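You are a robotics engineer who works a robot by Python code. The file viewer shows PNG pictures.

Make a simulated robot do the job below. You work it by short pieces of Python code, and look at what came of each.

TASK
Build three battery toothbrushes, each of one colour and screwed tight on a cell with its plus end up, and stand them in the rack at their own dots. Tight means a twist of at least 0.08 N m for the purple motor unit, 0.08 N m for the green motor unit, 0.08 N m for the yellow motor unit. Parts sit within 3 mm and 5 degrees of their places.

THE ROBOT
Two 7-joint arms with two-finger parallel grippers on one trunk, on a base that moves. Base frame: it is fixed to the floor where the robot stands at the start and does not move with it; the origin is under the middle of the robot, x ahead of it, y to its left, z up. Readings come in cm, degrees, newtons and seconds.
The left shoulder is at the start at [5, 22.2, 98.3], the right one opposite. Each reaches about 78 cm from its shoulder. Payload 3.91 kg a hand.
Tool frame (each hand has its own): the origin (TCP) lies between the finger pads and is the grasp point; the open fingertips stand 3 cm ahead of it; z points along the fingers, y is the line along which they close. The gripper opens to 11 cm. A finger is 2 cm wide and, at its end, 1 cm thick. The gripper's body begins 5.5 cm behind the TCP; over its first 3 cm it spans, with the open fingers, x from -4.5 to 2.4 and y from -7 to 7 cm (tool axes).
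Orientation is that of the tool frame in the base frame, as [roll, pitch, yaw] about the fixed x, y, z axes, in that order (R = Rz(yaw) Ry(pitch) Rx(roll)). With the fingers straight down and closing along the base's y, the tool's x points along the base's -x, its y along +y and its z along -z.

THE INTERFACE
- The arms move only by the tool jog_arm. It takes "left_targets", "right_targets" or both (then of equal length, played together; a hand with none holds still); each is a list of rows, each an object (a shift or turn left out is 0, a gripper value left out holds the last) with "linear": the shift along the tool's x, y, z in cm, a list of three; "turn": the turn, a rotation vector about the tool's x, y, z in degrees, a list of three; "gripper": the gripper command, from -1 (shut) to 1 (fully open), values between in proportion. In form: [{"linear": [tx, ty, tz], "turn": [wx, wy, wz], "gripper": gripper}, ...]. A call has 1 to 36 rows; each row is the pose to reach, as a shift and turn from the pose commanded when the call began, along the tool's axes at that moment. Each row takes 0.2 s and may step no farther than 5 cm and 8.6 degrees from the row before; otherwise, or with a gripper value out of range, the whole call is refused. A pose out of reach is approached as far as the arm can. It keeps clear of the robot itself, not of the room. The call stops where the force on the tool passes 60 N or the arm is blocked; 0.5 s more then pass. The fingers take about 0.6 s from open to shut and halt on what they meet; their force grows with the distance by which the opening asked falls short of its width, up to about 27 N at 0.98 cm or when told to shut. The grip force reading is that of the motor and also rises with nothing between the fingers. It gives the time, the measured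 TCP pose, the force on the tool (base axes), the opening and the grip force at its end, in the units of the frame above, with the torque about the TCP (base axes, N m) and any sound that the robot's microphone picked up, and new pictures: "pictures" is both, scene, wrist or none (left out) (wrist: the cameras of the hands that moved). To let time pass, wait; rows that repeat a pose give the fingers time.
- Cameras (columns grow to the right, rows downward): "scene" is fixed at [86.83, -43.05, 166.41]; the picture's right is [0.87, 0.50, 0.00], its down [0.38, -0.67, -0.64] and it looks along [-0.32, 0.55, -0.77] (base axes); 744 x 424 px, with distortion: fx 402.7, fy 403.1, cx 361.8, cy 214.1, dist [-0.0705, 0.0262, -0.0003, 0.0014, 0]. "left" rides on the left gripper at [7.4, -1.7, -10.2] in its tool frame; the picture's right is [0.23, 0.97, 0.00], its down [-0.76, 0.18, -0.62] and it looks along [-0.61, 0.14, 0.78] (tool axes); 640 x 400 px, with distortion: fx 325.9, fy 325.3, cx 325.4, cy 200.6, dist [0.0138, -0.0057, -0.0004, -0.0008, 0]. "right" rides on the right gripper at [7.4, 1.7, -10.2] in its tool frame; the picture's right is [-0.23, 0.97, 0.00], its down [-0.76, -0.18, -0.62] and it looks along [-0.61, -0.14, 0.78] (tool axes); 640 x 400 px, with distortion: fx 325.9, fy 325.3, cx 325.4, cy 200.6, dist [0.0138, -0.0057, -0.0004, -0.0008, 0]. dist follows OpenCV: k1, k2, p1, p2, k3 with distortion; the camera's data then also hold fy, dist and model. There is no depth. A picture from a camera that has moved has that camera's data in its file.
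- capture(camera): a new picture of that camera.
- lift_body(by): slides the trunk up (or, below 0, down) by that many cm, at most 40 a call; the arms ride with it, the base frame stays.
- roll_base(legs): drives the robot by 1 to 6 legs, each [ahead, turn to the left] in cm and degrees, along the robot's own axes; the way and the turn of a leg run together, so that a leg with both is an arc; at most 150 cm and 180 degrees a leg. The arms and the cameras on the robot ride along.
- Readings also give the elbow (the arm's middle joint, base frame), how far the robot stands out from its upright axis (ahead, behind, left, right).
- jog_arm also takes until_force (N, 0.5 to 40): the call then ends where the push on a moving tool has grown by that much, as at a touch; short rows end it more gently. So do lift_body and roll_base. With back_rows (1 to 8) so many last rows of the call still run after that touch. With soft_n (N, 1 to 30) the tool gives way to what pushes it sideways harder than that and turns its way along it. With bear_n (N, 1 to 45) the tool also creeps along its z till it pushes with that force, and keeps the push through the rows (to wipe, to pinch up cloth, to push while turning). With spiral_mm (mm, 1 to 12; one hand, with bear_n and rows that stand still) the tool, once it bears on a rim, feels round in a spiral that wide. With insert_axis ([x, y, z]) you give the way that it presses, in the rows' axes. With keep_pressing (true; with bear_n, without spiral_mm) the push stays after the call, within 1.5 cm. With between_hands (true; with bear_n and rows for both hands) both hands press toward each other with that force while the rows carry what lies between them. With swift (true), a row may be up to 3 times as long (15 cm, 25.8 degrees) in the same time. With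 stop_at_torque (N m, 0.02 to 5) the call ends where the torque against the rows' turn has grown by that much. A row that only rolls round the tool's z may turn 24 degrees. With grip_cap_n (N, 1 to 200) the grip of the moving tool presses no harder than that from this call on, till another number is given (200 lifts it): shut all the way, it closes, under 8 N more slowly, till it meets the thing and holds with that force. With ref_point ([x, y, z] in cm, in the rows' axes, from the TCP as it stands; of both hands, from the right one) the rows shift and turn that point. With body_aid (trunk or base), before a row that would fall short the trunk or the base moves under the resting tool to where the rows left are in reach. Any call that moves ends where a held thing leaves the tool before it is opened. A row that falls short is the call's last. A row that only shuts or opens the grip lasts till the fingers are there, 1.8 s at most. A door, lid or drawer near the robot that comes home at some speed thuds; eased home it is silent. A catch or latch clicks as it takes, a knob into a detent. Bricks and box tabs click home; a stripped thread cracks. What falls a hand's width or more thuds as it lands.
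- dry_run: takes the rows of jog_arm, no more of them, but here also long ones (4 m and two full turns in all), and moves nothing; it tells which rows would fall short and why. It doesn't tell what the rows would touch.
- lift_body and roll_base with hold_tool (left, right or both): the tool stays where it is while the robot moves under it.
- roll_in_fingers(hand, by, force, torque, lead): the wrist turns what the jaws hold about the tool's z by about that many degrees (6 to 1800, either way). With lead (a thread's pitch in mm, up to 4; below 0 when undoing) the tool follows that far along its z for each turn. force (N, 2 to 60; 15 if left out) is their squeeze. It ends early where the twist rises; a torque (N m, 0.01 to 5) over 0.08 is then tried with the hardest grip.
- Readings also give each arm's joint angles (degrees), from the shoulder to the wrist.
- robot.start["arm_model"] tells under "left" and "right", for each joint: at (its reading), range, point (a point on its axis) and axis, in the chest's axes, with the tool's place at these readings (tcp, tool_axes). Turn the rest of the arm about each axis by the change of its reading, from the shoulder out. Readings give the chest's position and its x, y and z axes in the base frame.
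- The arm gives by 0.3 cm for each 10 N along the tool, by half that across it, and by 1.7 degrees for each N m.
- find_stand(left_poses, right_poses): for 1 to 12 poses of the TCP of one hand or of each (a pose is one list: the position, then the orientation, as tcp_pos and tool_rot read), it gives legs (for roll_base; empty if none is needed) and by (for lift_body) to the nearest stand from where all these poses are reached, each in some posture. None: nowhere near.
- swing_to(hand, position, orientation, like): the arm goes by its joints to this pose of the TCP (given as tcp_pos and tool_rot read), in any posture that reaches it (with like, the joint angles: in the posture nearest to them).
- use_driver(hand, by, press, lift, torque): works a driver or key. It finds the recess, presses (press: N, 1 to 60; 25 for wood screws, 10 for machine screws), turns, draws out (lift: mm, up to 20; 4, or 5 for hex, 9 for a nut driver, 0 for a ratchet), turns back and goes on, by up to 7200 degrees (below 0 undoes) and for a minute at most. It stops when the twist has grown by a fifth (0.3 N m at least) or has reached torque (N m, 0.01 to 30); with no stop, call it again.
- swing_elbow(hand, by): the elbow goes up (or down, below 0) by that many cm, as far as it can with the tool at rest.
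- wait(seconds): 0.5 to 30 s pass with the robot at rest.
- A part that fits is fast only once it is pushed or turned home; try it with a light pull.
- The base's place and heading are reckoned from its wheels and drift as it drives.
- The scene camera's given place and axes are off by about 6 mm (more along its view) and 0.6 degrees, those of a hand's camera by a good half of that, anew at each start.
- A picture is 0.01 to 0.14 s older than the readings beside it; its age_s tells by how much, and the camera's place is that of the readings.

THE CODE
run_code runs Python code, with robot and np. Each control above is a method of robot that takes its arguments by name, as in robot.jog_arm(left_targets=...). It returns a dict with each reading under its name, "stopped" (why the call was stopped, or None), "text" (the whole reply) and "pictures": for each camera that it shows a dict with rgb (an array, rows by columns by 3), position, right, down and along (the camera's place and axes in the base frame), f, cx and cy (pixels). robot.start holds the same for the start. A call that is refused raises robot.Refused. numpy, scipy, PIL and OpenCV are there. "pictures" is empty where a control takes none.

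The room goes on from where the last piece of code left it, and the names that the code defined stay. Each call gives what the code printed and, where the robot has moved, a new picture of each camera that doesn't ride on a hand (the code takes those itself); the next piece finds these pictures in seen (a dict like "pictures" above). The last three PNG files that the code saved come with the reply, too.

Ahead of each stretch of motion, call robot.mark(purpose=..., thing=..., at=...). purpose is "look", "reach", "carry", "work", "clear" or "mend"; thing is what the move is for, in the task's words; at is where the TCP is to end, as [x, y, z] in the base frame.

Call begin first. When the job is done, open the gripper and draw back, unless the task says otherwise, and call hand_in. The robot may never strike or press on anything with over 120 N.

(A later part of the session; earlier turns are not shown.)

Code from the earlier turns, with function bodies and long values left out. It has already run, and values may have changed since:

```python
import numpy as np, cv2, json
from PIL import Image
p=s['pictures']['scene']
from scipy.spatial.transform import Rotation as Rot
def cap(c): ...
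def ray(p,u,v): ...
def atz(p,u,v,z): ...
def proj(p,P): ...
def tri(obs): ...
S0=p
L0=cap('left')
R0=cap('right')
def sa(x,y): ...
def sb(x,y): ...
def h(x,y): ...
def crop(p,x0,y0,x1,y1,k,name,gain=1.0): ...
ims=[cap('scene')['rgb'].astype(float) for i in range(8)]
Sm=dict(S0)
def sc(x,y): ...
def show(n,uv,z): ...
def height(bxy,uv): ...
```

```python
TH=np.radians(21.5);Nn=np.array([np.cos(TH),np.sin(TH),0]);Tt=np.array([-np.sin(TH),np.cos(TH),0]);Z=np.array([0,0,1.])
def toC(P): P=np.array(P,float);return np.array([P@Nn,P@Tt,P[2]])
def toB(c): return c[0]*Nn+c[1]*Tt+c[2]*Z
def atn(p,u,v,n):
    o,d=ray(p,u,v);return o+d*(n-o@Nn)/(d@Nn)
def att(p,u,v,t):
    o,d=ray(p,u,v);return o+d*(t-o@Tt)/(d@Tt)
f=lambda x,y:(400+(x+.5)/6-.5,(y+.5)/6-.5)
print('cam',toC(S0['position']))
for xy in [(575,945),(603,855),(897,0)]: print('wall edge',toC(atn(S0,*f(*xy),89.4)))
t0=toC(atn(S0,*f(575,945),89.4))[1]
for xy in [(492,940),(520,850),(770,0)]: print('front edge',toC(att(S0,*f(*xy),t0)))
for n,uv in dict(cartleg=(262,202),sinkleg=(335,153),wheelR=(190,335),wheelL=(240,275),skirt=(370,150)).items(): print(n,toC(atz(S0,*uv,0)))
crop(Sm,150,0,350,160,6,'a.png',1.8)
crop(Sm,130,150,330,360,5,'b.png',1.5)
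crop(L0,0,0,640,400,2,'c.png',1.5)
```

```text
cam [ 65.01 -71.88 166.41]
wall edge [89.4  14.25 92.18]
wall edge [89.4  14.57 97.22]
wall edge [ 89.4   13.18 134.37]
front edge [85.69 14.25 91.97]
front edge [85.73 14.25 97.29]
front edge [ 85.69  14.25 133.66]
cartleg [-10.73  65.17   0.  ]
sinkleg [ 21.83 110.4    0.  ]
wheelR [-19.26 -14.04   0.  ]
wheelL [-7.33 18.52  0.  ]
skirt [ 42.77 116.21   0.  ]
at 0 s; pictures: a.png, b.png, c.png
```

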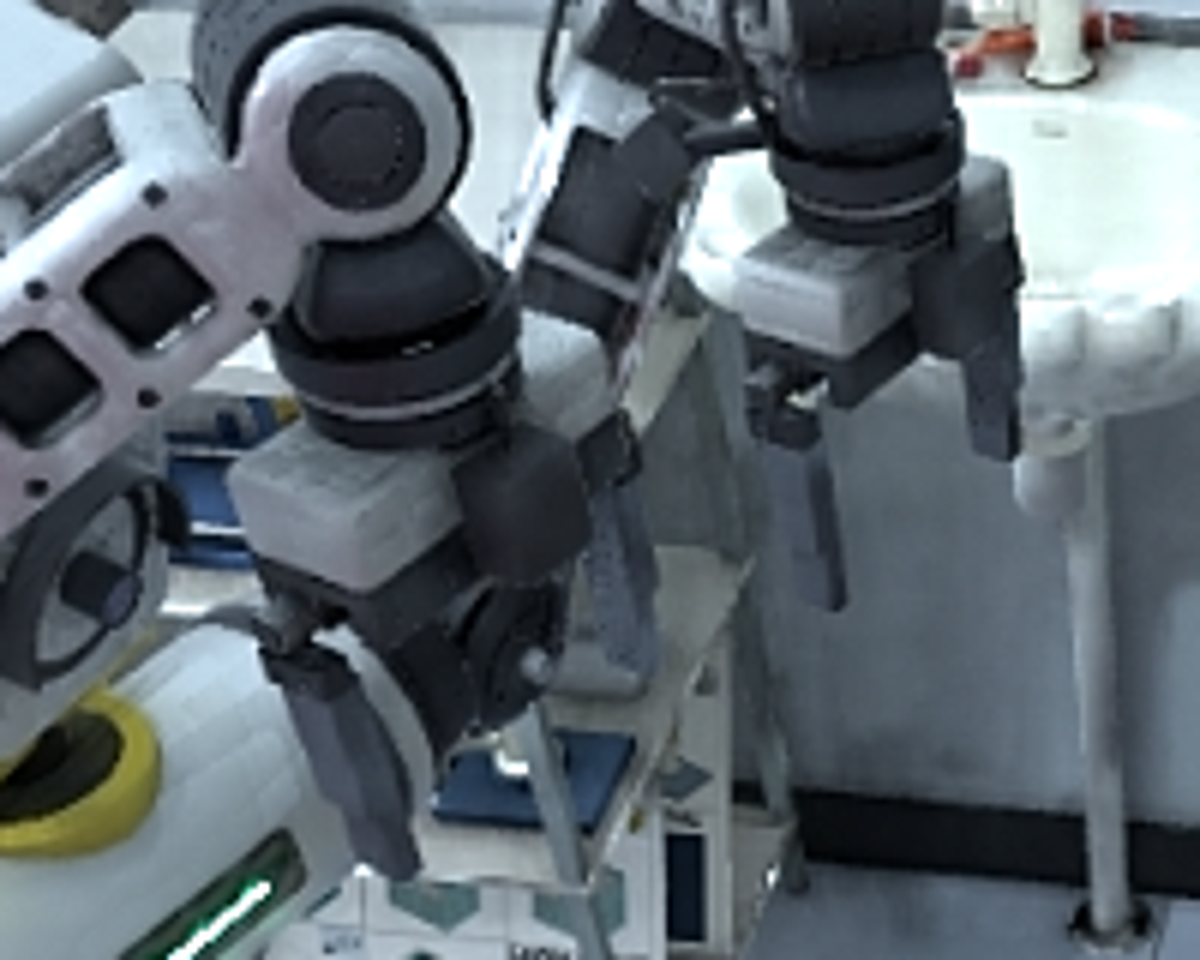

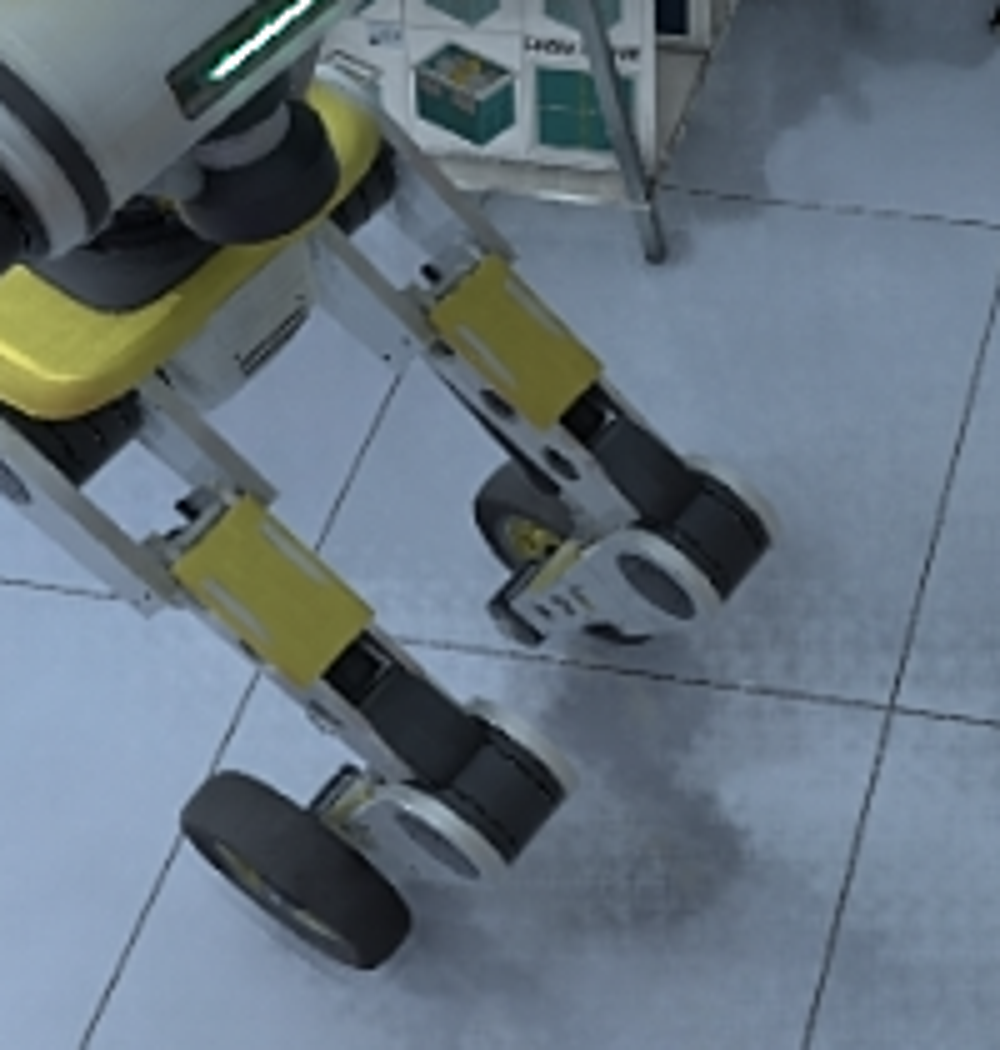

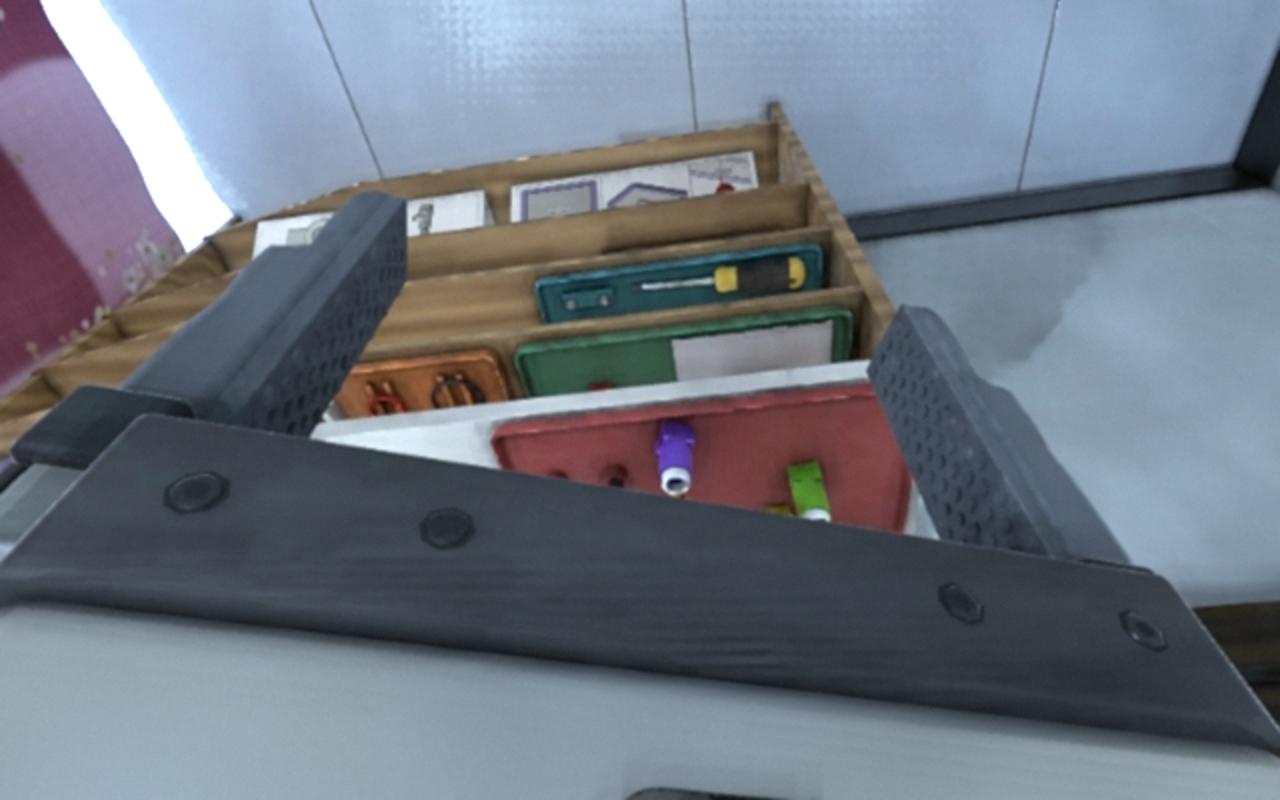

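```python
from scipy.optimize import least_squares
AM=robot.start['arm_model']
def fk(side,q):
    m=AM[side];R=np.eye(3);t=np.zeros(3);pts=[]
    for i in range(7):
        a=np.array(m['axis'][i]);p0=np.array(m['point'][i]);pts.append(R@p0+t)
        Ri=Rot.from_rotvec(a/np.linalg.norm(a)*np.radians(q[i]-m['at'][i])).as_matrix()
        t=t+R@(p0-Ri@p0);R=R@Ri
    return R@np.array(m['tcp'])+t,R@np.array(m['tool_axes']).T,np.array(pts)
def Rz(a): return Rot.from_euler('z',a,degrees=True).as_matrix()
def Ry(a): return Rot.from_euler('y',a,degrees=True).as_matrix()
RD=np.diag([-1.,1,-1])
def ori(yaw,tilt=0): # yaw in base frame, tilt>0: fingers point away from robot
    return Rz(yaw)@Ry(-tilt)@RD
def ik(side,P,R,q0):
    rg=np.array(AM[side]['range'])
    def fr(q):
        p,r,_=fk(side,q)
        return np.r_[(p-P),Rot.from_matrix(r@R.T).as_rotvec()*30,0.004*(q-q0)*0.3,0.003*((q-rg.mean(1))/(rg[:,1]-rg[:,0])*2)**3*100]
    s=least_squares(fr,np.clip(q0,rg[:,0]+.1,rg[:,1]-.1),bounds=(rg[:,0],rg[:,1]))
    return s.x,np.linalg.norm(s.fun[:6])
tg=dict(hp=((66,8.4,90),0,0),hy=((77.3,16.4,90),0,0),mg=((81.4,24.3,91),0,18),mgh=((81.4,24.3,104),0,18),bg=((81.6,8.3,91),0,0),sp=((79.3,-25.6,91),-8,0),sy=((77.2,-40.8,91),-8,0),syh=((77.2,-40.8,110),-8,0),sy1=((77.2,-40.8,98),-53,0),sy2=((77.2,-40.8,98),37,0))
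for (bn,bt,hd,lift) in [(28,11,20,15),(28,10,10,15),(28,11,20,22)]:
    print(bn,bt,hd,lift)
    Rb=Rz(21.5+hd);pb=toB((bn,bt,98.34+lift));q=np.array(AM['right']['at'])
    for n,(c,yw,tl) in tg.items():
        q,e=ik('right',Rb.T@(toB(c)-pb),Rb.T@ori(21.5+yw,tl),q)
        print(n,q.round(0),round(e,2),toC(Rb@fk('right',q)[2][3]+pb).round(0))
```

```text
28 11 20 15
hp [  95.   47. -105.  124.  -94.   79.  -83.] 0.0 [ 68. -20. 115.]
hy [  92.   29. -101.   89.  -88.   80. -101.] 0.0 [ 70. -11. 114.]
mg [  93.   15. -103.   78. -103.   77.  -94.] 0.0 [ 70.  -3. 115.]
mgh [ 109.   14. -102.   76.  -88.   84. -100.] 0.0 [ 68.  -4. 123.]
bg [  93.   41. -100.   89.  -88.   82. -113.] 0.0 [ 69. -17. 114.]
sp [  70.   90.  -76.   94.  -90.   84. -148.] 0.0 [ 52. -35. 113.]
sy [  90.   98.  -97.   77.  -90.   83. -172.] 1.24 [ 48. -37. 113.]
syh [  31.   99.  -11.   71.  -90.  111. -172.] 2.12 [ 50. -36. 118.]
sy1 [  18.  108.  -36.   73.  -69.   80. -134.] 0.0 [ 49. -35. 121.]
sy2 [   6.  125.  -43.  111.  -90.   45. -172.] 15.24 [ 49. -32. 129.]
28 10 10 15
hp [  96.   30. -106.  114.  -90.   76.  -87.] 0.0 [ 65. -20. 116.]
hy [  91.   12. -101.   74.  -86.   80. -108.] 0.0 [ 67. -10. 114.]
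mg [  91.   -3. -100.   61. -102.   76. -103.] 0.0 [ 65.  -2. 113.]
mgh [ 106.   -4.  -99.   58.  -89.   85. -109.] 0.0 [ 64.  -2. 121.]
bg [  92.   23. -100.   75.  -85.   81. -119.] 0.0 [ 66. -16. 114.]
sp [  86.   72.  -92.   87.  -91.   85. -146.] 0.0 [ 53. -36. 113.]
sy [  81.   81.  -85.   71.  -90.   85. -172.] 0.23 [ 48. -38. 112.]
syh [ 126.   75. -106.   65.  -90.  110. -172.] 1.16 [ 50. -37. 119.]
sy1 [  98.   80.  -92.   70.  -91.   96. -128.] 0.0 [ 49. -38. 114.]
sy2 [ 143.   80. -147.  101.  -96.   85. -172.] 14.77 [ 47. -39. 117.]
28 11 20 22
hp [  82.   46. -104.  120. -106.   76.  -83.] 0.0 [ 68. -19. 117.]
hy [  82.   28. -100.   85.  -96.   76. -102.] 0.0 [ 70. -11. 116.]
mg [  84.   13. -103.   74. -111.   73.  -93.] 0.0 [ 69.  -3. 117.]
mgh [ 100.   15. -102.   78.  -96.   81.  -96.] 0.0 [ 69.  -4. 125.]
bg [  83.   40.  -99.   86.  -95.   76. -113.] 0.0 [ 69. -17. 117.]
sp [  60.   87.  -78.   91.  -92.   72. -148.] 0.0 [ 53. -35. 119.]
sy [ 112.   96. -129.   74.  -89.   72. -172.] 1.43 [ 49. -37. 119.]
syh [  62.   98.  -50.   75.  -90.  102. -172.] 1.51 [ 49. -37. 123.]
sy1 [  34.  100.  -53.   73.  -77.   75. -132.] 0.0 [ 50. -36. 124.]
sy2 [ -17.  129.  -45.  107.  -90.   19. -172.] 13.05 [ 55. -29. 137.]
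at 0 s; pictures: none, as the robot has not moved
```

```python
LOG=[]
def brief(r,side='right'):
    print('t',r.get('clock'),'stop',r['stopped'],'| C',toC(r[side+'_tcp_pos']),'rot',r[side+'_tool_rot'],'F',r[side+'_ft_force'],'M',r[side+'_moment'],'w',r[side+'_gripper_width'],'gf',r[side+'_grip_force'],'q',r[side+'_joint angles'],'elb',toC(r[side+'_elbow']).round(0))
robot.mark(purpose='reach',thing='purple handle',at=[58.3,32.0,90.0])
r=robot.lift_body(by=17);print(r['text'])
r=robot.roll_base(legs=[[0,28.5],[29.9,13]]);print(r['text']);last=r
L1=cap('left');R1=cap('right');S1=cap('scene')
crop(L1,0,0,640,400,2,'a.png',1.3);crop(R1,0,0,640,400,2,'b.png',1.3)
```

```text
clock: 2.6
left_tcp_pos: [32.59, 23.9, 131.02]
left_tool_rot: [-179.9, 0.0, -179.9]
left_ft_force: [-0.5, -0.6, -0.4]
left_moment: [0.01, 0.0, 0.02]
left_gripper_width: 10.97
left_grip_force: 0.2
left_joint angles: [-10.6, 142.2, 47.9, 89.3, -35.0, 109.4, -142.0]
left_elbow: [10.76, 39.03, 138.81]
right_tcp_pos: [34.08, 0.1, 136.21]
right_tool_rot: [180.0, 0.0, 179.9]
right_ft_force: [0.3, 0.8, 0.4]
right_moment: [0.01, 0.01, -0.02]
right_gripper_width: 11.01
right_grip_force: 0.0
right_joint angles: [152.1, 0.1, -107.4, 52.2, -29.7, 115.6, -123.3]
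right_elbow: [19.17, -20.55, 141.47]
trunk travel left (down, up): [-39.5, 8.7]
robot x, y, heading: [-0.27, 0.05, 0.1]
stands out: [38.9, 29.3, 46.8, 29.3]
chest position: [0.1, -0.02, 115.14]
chest axes: [[1.0, 0.0, -0.0001], [0.0, 1.0, -0.0001], [0.0001, 0.0001, 1.0]]
clock: 6.3
left_tcp_pos: [33.46, 56.49, 131.22]
left_tool_rot: [180.0, 0.0, -138.8]
left_ft_force: [-0.8, -0.4, 0.1]
left_moment: [-0.03, -0.02, -0.02]
left_gripper_width: 10.97
left_grip_force: 0.2
left_joint angles: [-10.6, 142.2, 47.9, 89.2, -35.0, 109.5, -142.1]
left_elbow: [7.15, 53.8, 138.72]
right_tcp_pos: [50.27, 39.74, 136.23]
right_tool_rot: [180.0, 0.0, -138.9]
right_ft_force: [-0.1, 0.8, 0.6]
right_moment: [-0.02, 0.03, 0.01]
right_gripper_width: 11.01
right_grip_force: 0.0
right_joint angles: [152.1, 0.0, -107.4, 52.1, -29.7, 115.6, -123.4]
right_elbow: [52.56, 14.37, 140.96]
trunk travel left (down, up): [-39.3, 8.9]
robot x, y, heading: [24.58, 16.81, 40.9]
stands out: [38.9, 29.3, 46.8, 29.3]
chest position: [24.58, 17.09, 115.1]
chest axes: [[0.7536, 0.6573, -0.0003], [-0.6573, 0.7536, 0.0001], [0.0003, 0.0002, 1.0]]
at 6 s; pictures: scene, a.png, b.png
```

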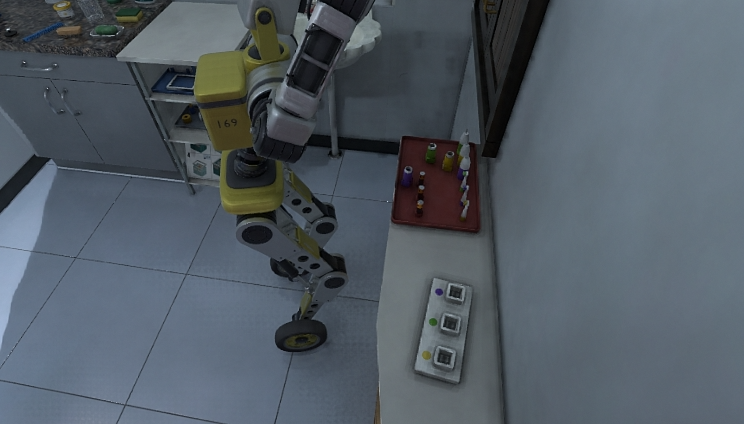

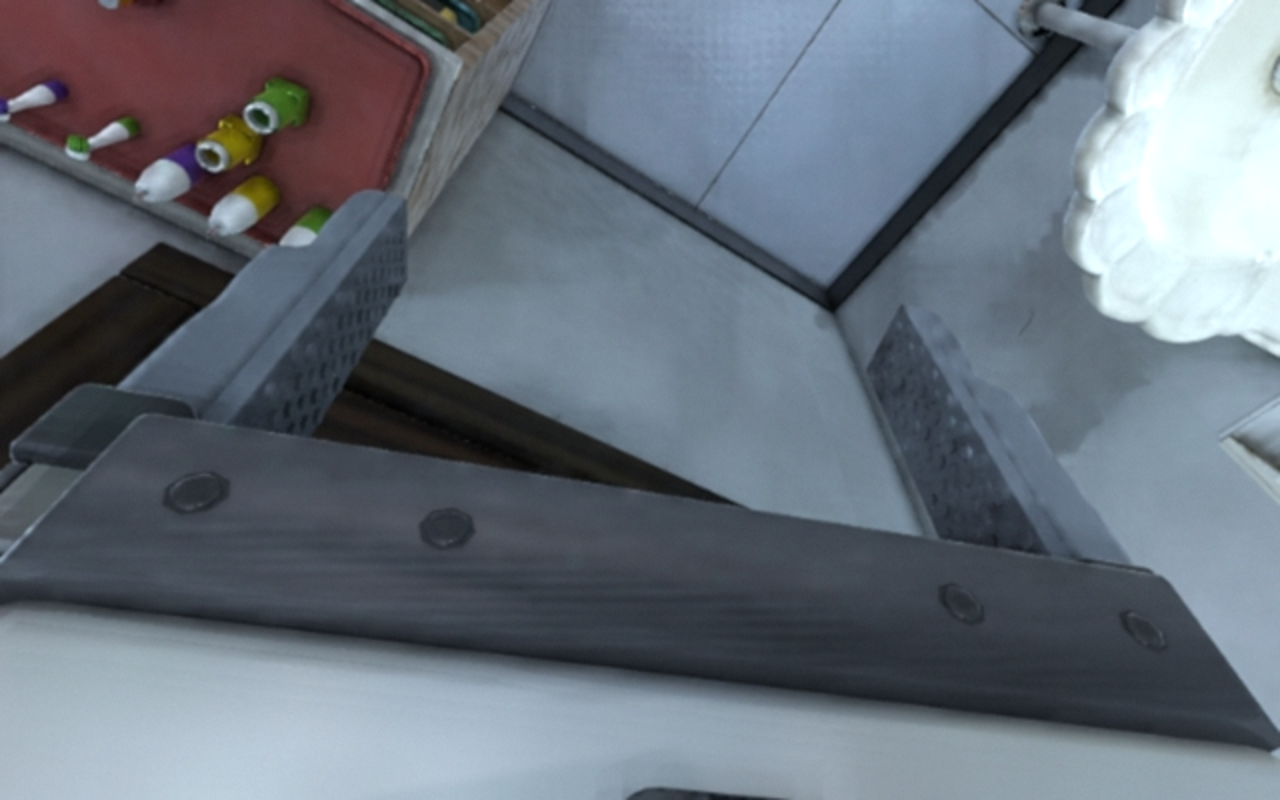

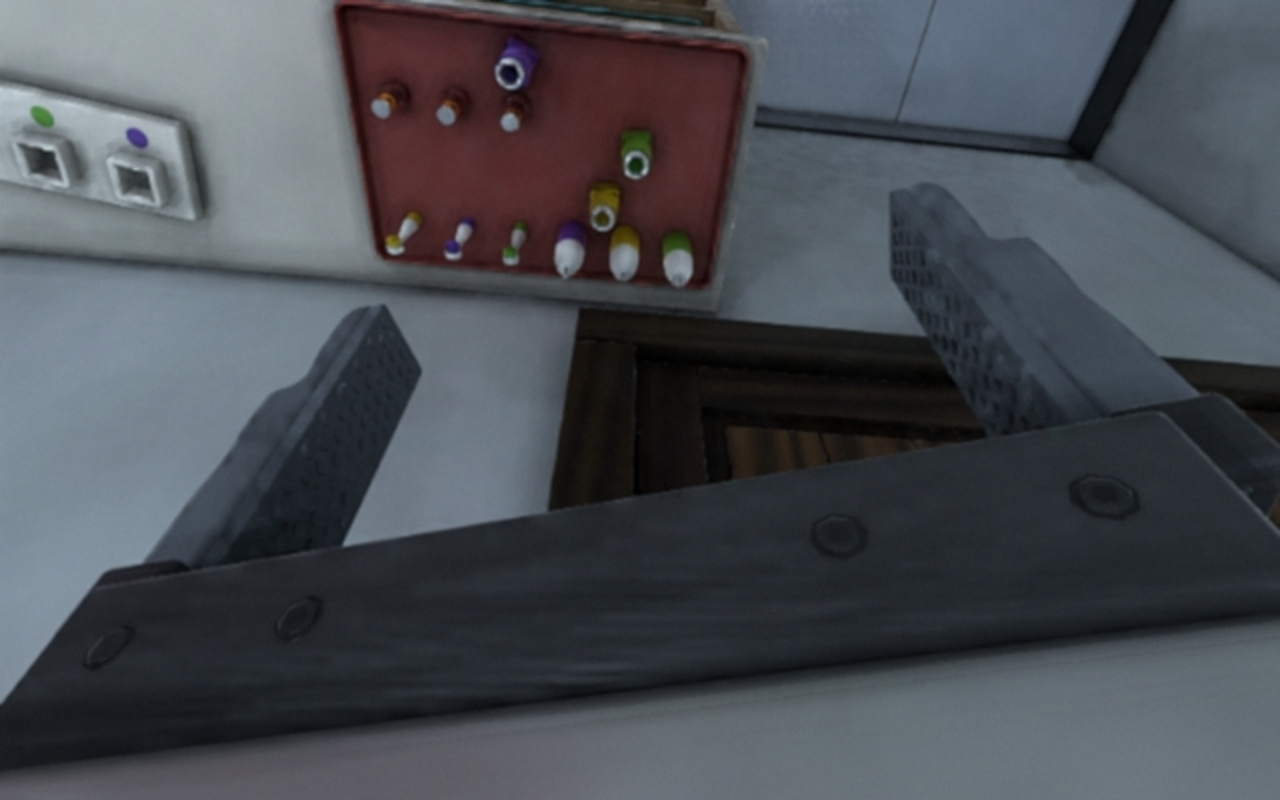

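```python
crop(R1,170,0,380,180,6,'a.png',1.6);crop(L1,0,0,200,160,6,'b.png',1.4);crop(R1,0,30,120,120,10,'c.png',1.3)
```

```text
at 6 s; pictures: a.png, b.png, c.png
```

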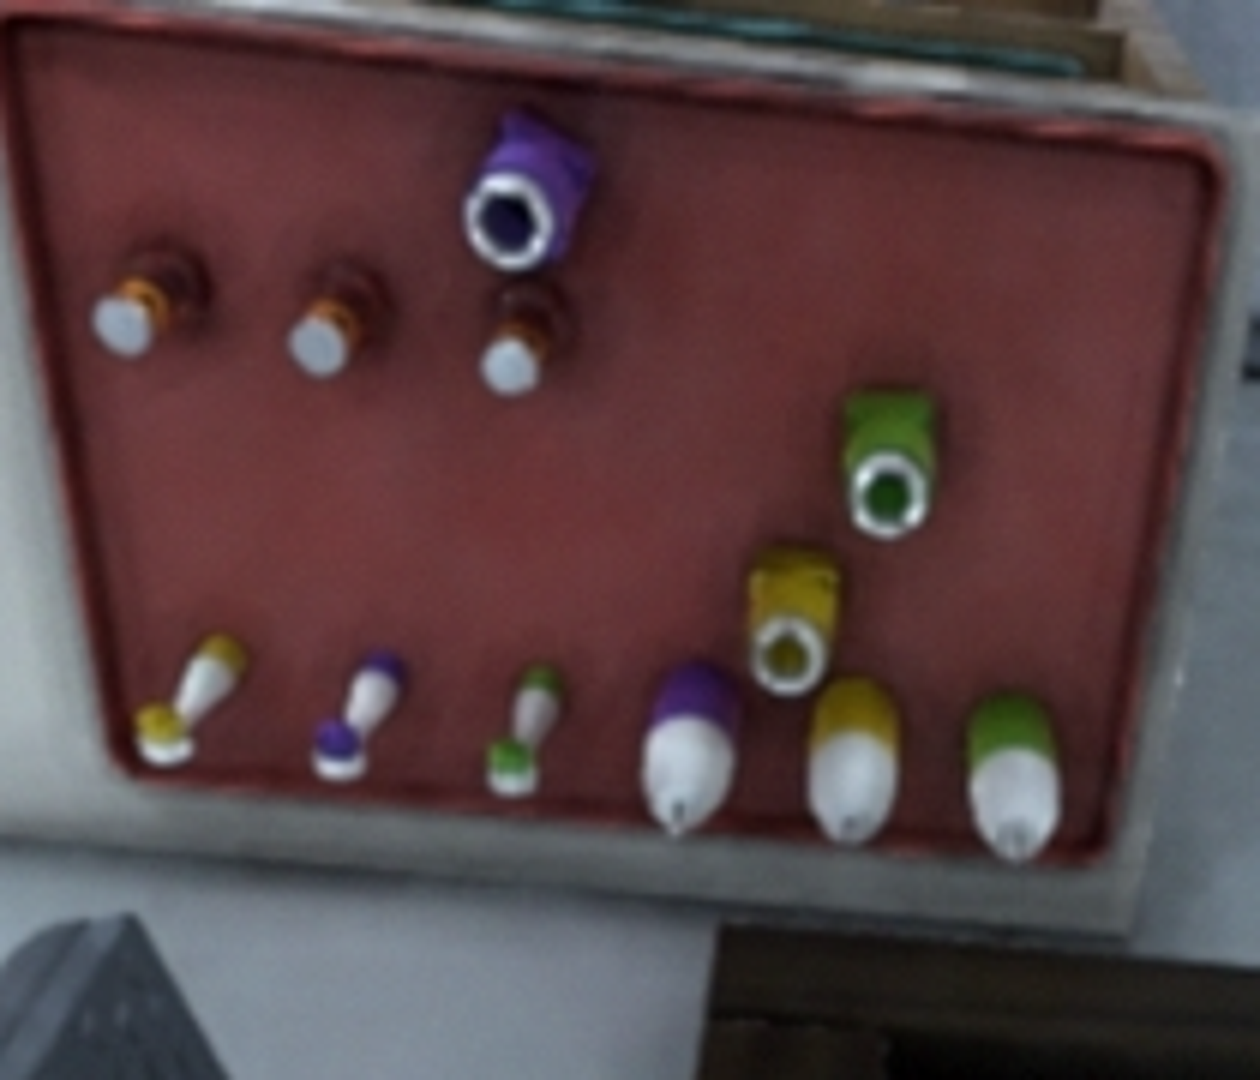

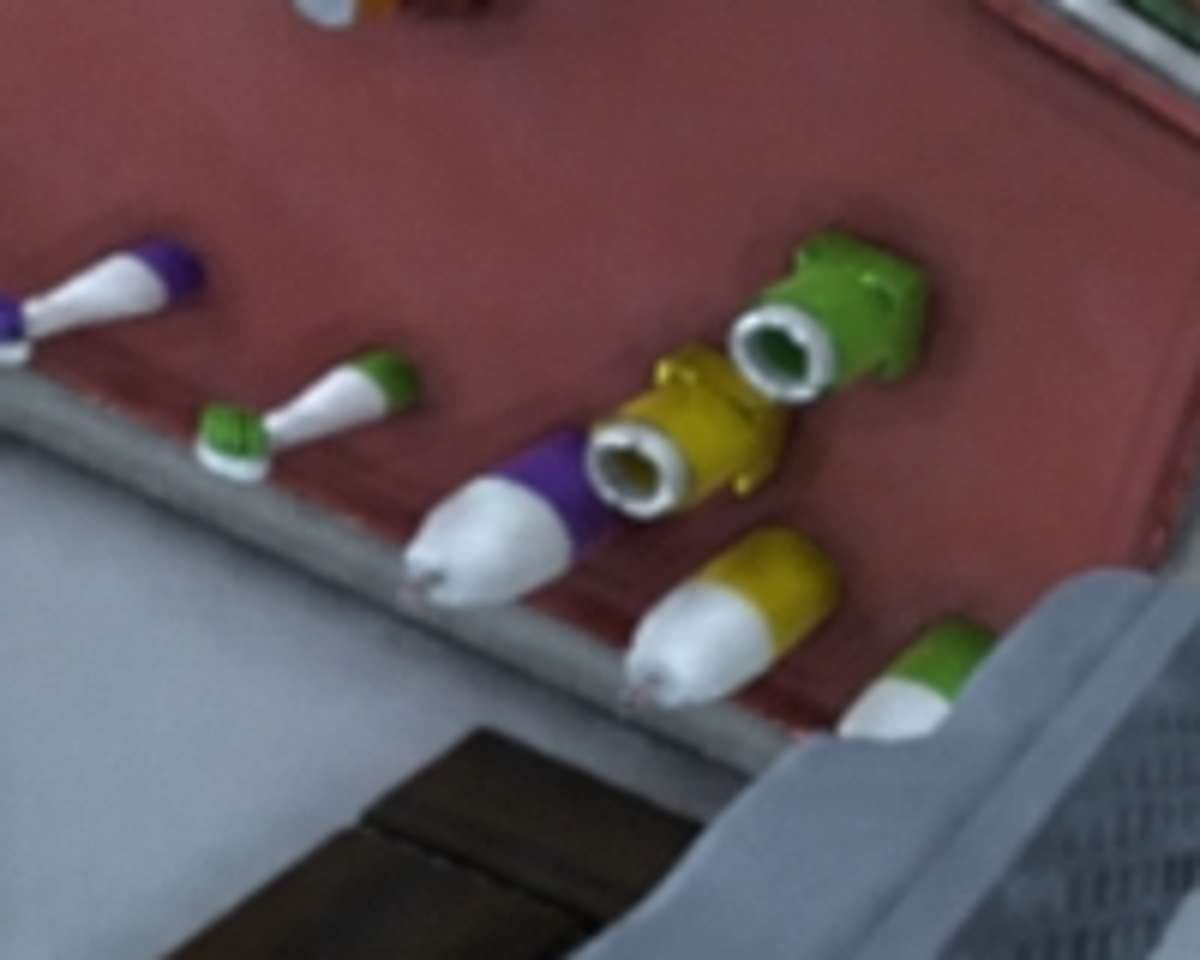

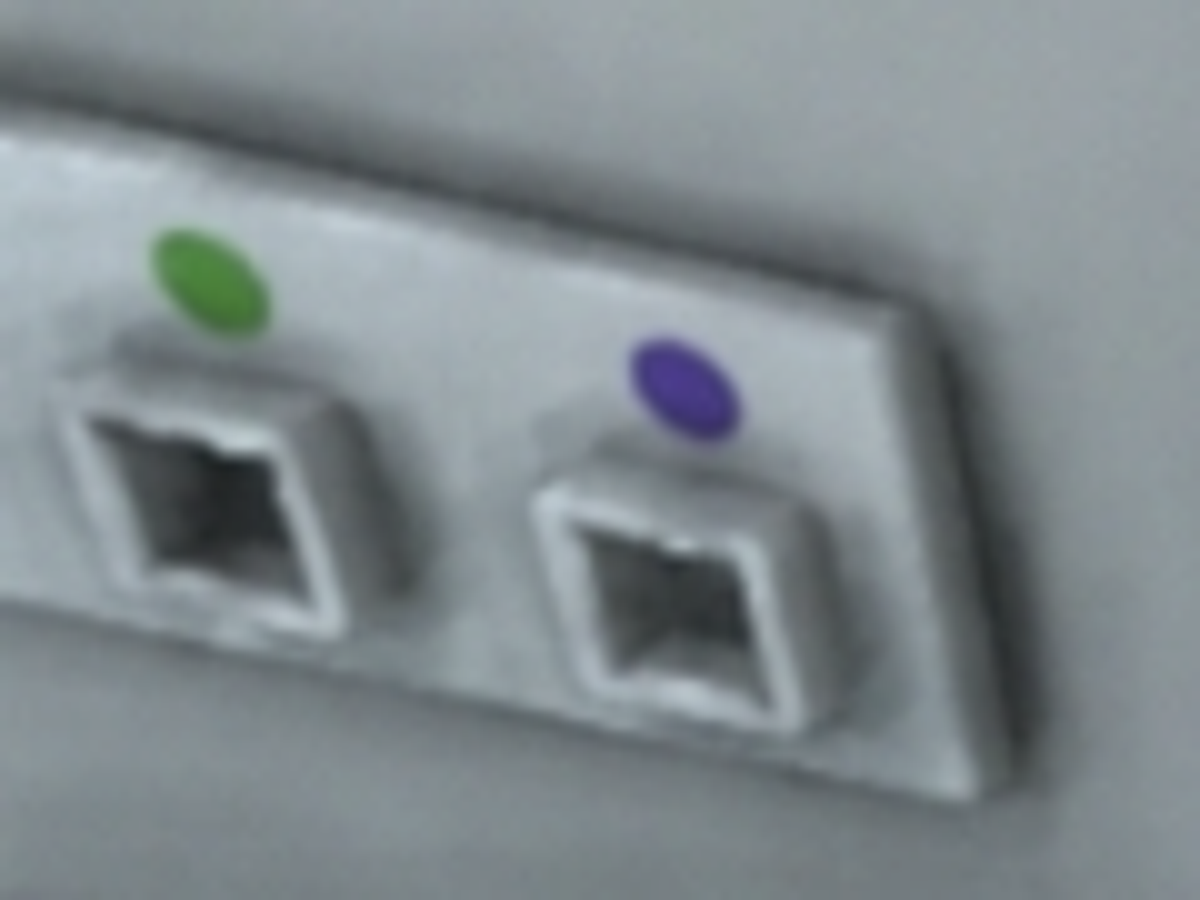

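```python
def cv(x0,y0,k): return lambda x,y:(x0+(x+.5)/k-.5,y0+(y+.5)/k-.5)
ra=cv(170,0,6);la=cv(0,0,6);rc=cv(0,30,10);sd=cv(405,270,10)
def T(n,*obs):
    X,e=tri([(p,*uv) for p,uv in obs]);print(n,toC(X),e);return X
T('hp',(S0,sc(160,528)),(R1,ra(508,222)))
T('hg',(S0,sc(452,250)),(R1,ra(886,497)),(L1,la(775,357)))
T('hy',(S0,sc(662,343)),(R1,ra(787,657)),(L1,la(628,470)))
T('c1',(S0,sc(330,580)),(R1,ra(510,366)))
T('c2',(S0,sc(318,750)),(R1,ra(319,346)))
T('c3',(S0,sc(306,928)),(R1,ra(124,325)))
T('dotp',(S0,sd(341,220)),(R1,rc(686,390)))
T('dotg',(S0,sd(282,519)),(R1,rc(212,284)))
T('sp',(S0,sd(508,213)),(R1,rc(668,612)))
T('sg',(S0,sd(457,529)),(R1,rc(202,510)))
T('frame',(S0,f(492,940)),(R1,ra(718,922)),(L1,la(482,728)))
T('frame2',(R1,ra(718,922)),(L1,la(482,728)))
T('mg tip',(S0,sc(865,52)),(R1,ra(1018,855)))
T('mp tip',(L1,la(408,598)),(R1,ra(677,832)))

def rotm(rpy): return Rot.from_euler('xyz',rpy,degrees=True).as_matrix()
def pose(r,side='right'): return np.array(r[side+'_tcp_pos'],float),rotm(r[side+'_tool_rot'])
def gcmd(w): return float(np.clip(w/11*2-1,-1,1))
def W(n,t,z,yaw=0,tilt=0): return toB((n,t,z)),ori(21.5+yaw,tilt)
from scipy.spatial.transform import Slerp
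from scipy.interpolate import PchipInterpolator
def rows_for(start,wps,vmax=4.0,wmax=7.0,ease=True,w0=None,w1=None,wspan=(0,1),smooth=1.5):
    """start, wps: (P,R). Rounded path, eased; gripper from w0 to w1 over wspan."""
    P0,R0_=start
    Ps=np.array([P0]+[w[0] for w in wps]);Vs=np.array([Rot.from_matrix(R0_.T@R).as_rotvec(degrees=True) for R in [R0_]+[w[1] for w in wps]])
    d=np.maximum(np.linalg.norm(np.diff(Ps,axis=0),axis=1)/vmax,np.linalg.norm(np.diff(Vs,axis=0),axis=1)/wmax)+1e-6
    s=np.r_[0,np.cumsum(d)];Ltot=s[-1]
    X=np.c_[Ps,Vs]
    def at(u):
        hw=min(smooth/2,u,Ltot-u)
        us=np.linspace(u-hw,u+hw,9)
        return np.array([np.interp(us,s,X[:,k]).mean() for k in range(6)])
    n=int(np.ceil(Ltot+(1.5 if ease and Ltot>1.5 else 0)))
    w=np.ones(n)
    if ease and n>=3: w[0]=.55;w[-1]=.35;w[-2]=min(w[-2],.75) if n>3 else w[-2]
    us=np.cumsum(w)/w.sum()*Ltot
    rows=[]
    for u in us:
        x=at(min(u,Ltot));row={'linear':(R0_.T@(x[:3]-P0)).round(4).tolist(),'turn':x[3:].round(4).tolist()}
        if w1 is not None:
            a=np.clip((u/Ltot-wspan[0])/(wspan[1]-wspan[0]),0,1);row['gripper']=gcmd(w0+(w1-w0)*a)
        rows.append(row)
    return rows
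rows=rows_for(pose(last),[W(66,8.3,103,0)],w0=11,w1=5.0)
print(len(rows));print(robot.dry_run(right_targets=rows)['text'])
```

```text
hp [66.34  7.97 90.62] [array([ 1.3, -0.2]), array([-0.4, -2.6])]
hg [72.65 18.97 90.1 ] [array([1.3, 0.2]), array([ 3. , -0.8]), array([-3.1, -3.1])]
hy [77.67 16.45 90.05] [array([1.4, 0.1]), array([ 2.8, -1.2]), array([-3.2, -2.3])]
c1 [70.23  7.78 89.74] [array([ 1.2, -0.2]), array([-0.3, -2.1])]
c2 [70.28  2.57 89.63] [array([ 1.4, -0.2]), array([-0.4, -2.5])]
c3 [70.32 -2.65 89.61] [array([ 1.6, -0.2]), array([-0.6, -2.7])]
dotp [ 76.26 -25.72  86.14] [array([ 2.4, -0.3]), array([-1.2, -3.3])]
dotg [ 75.25 -33.15  86.2 ] [array([ 2.8, -0.3]), array([-1.7, -3.8])]
sp [ 79.62 -26.11  88.04] [array([ 2.4, -0.4]), array([-1.1, -3.1])]
sg [ 78.67 -33.66  87.87] [array([ 2.8, -0.4]), array([-1.5, -3.6])]
frame [86.23 14.92 91.46] [array([ 1.5, -0. ]), array([ 2.9, -1.1]), array([-3.6, -2.3])]
frame2 [88.28 14.31 88.85] [array([0.4, 0.9]), array([-0.2, -1.2])]
mg tip [81.62 23.37 93.82] [array([ 0.5, -0.2]), array([-0.1, -0.9])]
mp tip [83.97 12.94 90.64] [array([-0.1, -0.6]), array([0.2, 0.4])]
11
every row is in reach
at 6 s; pictures: scene
```

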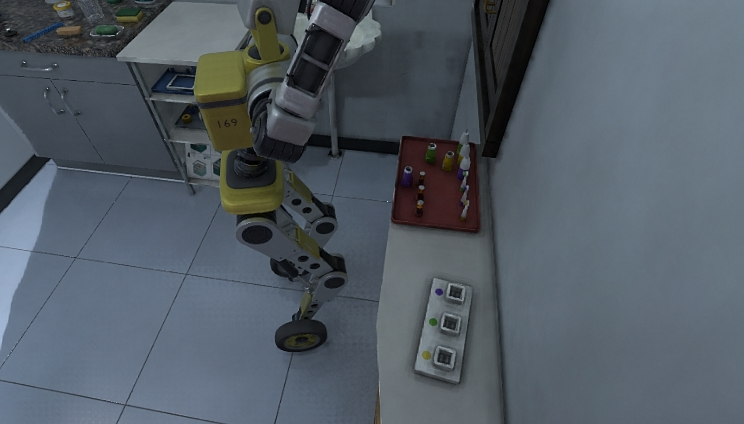

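```python
V={}
def snap(name,side='right',n=3):
    rs=[robot.capture(camera=side) for i in range(n)]
    p=dict(rs[-1]['pictures'][side]);p['rgb']=np.mean([x['pictures'][side]['rgb'].astype(float) for x in rs],0)
    if side!='scene': p['pose']=pose(last,side);p['w']=last[side+'_gripper_width']
    V[name]=p;return p
def go(wps,w1=None,wspan=(0,1),vmax=4.0,wmax=7.0,w0=None,start=None,**kw):
    global last
    rows=rows_for(start or pose(last),wps,vmax=vmax,wmax=wmax,w0=w0 if w0 is not None else last['right_gripper_width'],w1=w1,wspan=wspan)
    last=robot.jog_arm(right_targets=rows,**kw);LOG.append(last);brief(last)
    tx=[l for l in last['text'].split('\n') if not any(l.startswith(k) for k in('left_','right_','clock','trunk','robot x','stands','chest'))]
    if tx: print(tx)
    return last
R1['pose']=pose(last);V['R1']=R1
robot.mark(purpose='reach',thing='purple handle',at=toB((66.3,8.0,90.3)).tolist())
go([W(66,8.1,102,0)],w1=5.5)
p=snap('A1');crop(p,0,0,640,400,2,'a.png',1.3)
print(last['text']);print(p['position'],p['right'],p['down'],p['along'])
```

```text
t 9.1 stop None | C [ 65.94   7.95 101.75] rot [-179.9, -0.2, -158.4] F [-0.8, -0.8, -0.1] M [0.01, -0.02, 0.01] w 5.5 gf 0.1 q [135.7, 28.7, -128.8, 120.5, -58.9, 62.4, -90.4] elb [ 64. -18. 134.]
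["right joints allow a turn about the tool's z of: [280.0, -90.0]"]
clock: 9.1
left_tcp_pos: [33.46, 56.51, 131.24]
left_tool_rot: [180.0, 0.1, -138.8]
left_ft_force: [0.3, 0.4, 0.0]
left_moment: [0.01, -0.01, -0.01]
left_gripper_width: 10.97
left_grip_force: 0.0
left_joint angles: [-10.6, 142.3, 47.9, 89.0, -35.0, 109.7, -142.2]
left_elbow: [6.85, 53.75, 138.57]
right_tcp_pos: [58.44, 31.57, 101.75]
right_tool_rot: [-179.9, -0.2, -158.4]
right_ft_force: [-0.8, -0.8, -0.1]
right_moment: [0.01, -0.02, 0.01]
right_gripper_width: 5.5
right_grip_force: 0.1
right_joint angles: [135.7, 28.7, -128.8, 120.5, -58.9, 62.4, -90.4]
right_elbow: [66.52, 6.59, 133.57]
right joints allow a turn about the tool's z of: [280.0, -90.0]
trunk travel left (down, up): [-39.3, 8.9]
robot x, y, heading: [24.62, 16.84, 40.9]
stands out: [39.8, 29.3, 46.7, 42.2]
chest position: [24.68, 17.11, 114.95]
chest axes: [[0.7535, 0.6575, 0.0], [-0.6575, 0.7535, 0.0], [0.0, 0.0, 1.0]]
[ 50.92  30.36 112.25] [-0.15  0.99 -0.  ] [0.77 0.12 0.62] [ 0.61  0.09 -0.78]
at 9 s; pictures: scene, a.png
```

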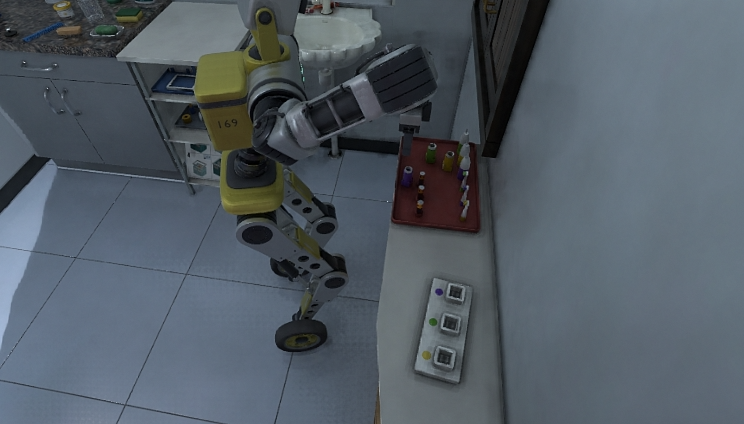

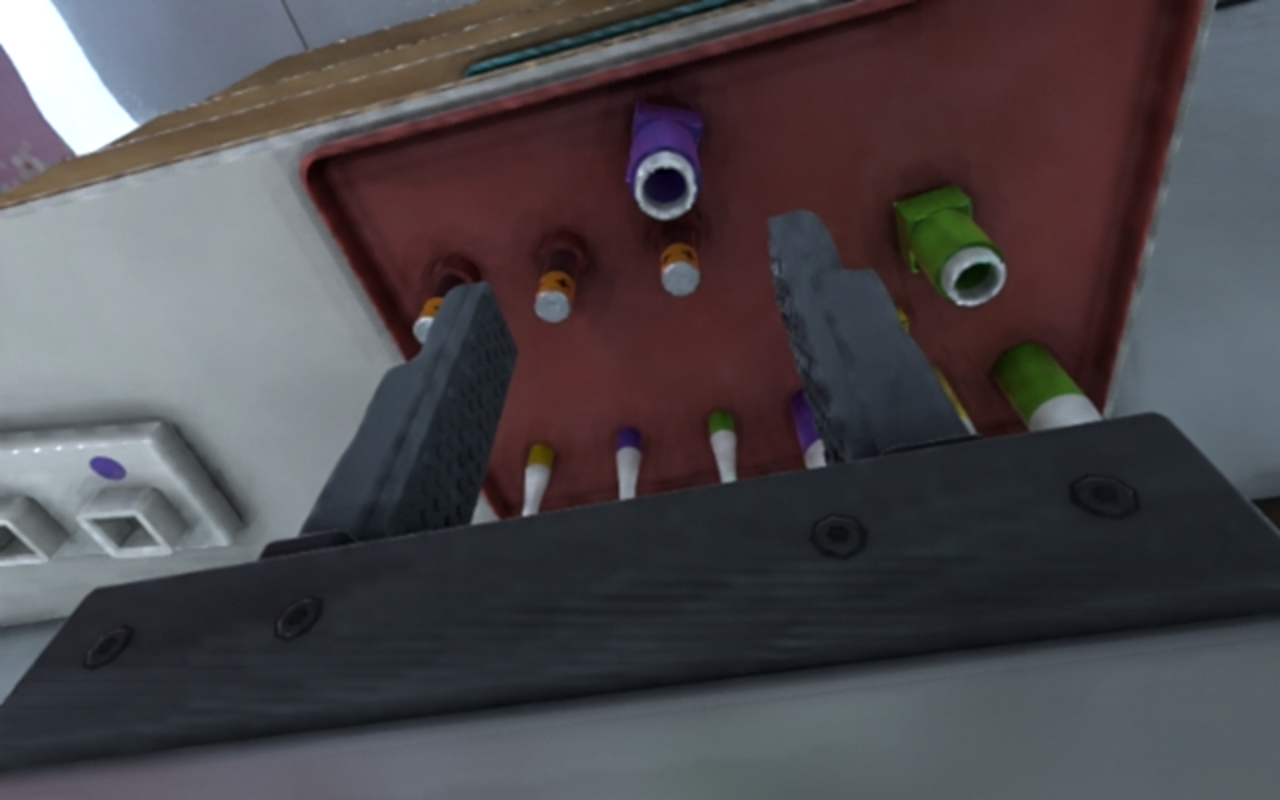

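```python
p=V['A1']
crop(p,255,40,365,170,9,'a.png',1.5)
crop(p,435,80,525,165,10,'b.png',1.5)
crop(p,170,90,450,290,4,'c.png',1.7)
P,R=p['pose']
print('cam in tool',R.T@(p['position']-P),R.T@np.array([p['right'],p['down'],p['along']]).T)
for q in (V['R1'],p):
    P,R=q['pose'];w=q.get('w',11)
    print(w,[ (x,y,proj(q,P+R@np.array([x,y*w/2,3]))[0].round(1)) for x in(1,-1) for y in(1,-1)])
```

```text
cam in tool [  7.47   1.62 -10.48] [[-0.23 -0.76 -0.61]
 [ 0.97 -0.18 -0.14]
 [-0.   -0.62  0.78]]
11 [(1, 1, array([446.2, 104.7])), (1, -1, array([207. , 155.9])), (-1, 1, array([446.2, 145.4])), (-1, -1, array([224.7, 189. ]))]
5.5 [(1, 1, array([383.8, 117. ])), (1, -1, array([264.9, 142.4])), (-1, 1, array([388.7, 155.5])), (-1, -1, array([278.5, 177.2]))]
at 9 s; pictures: a.png, b.png, c.png
```

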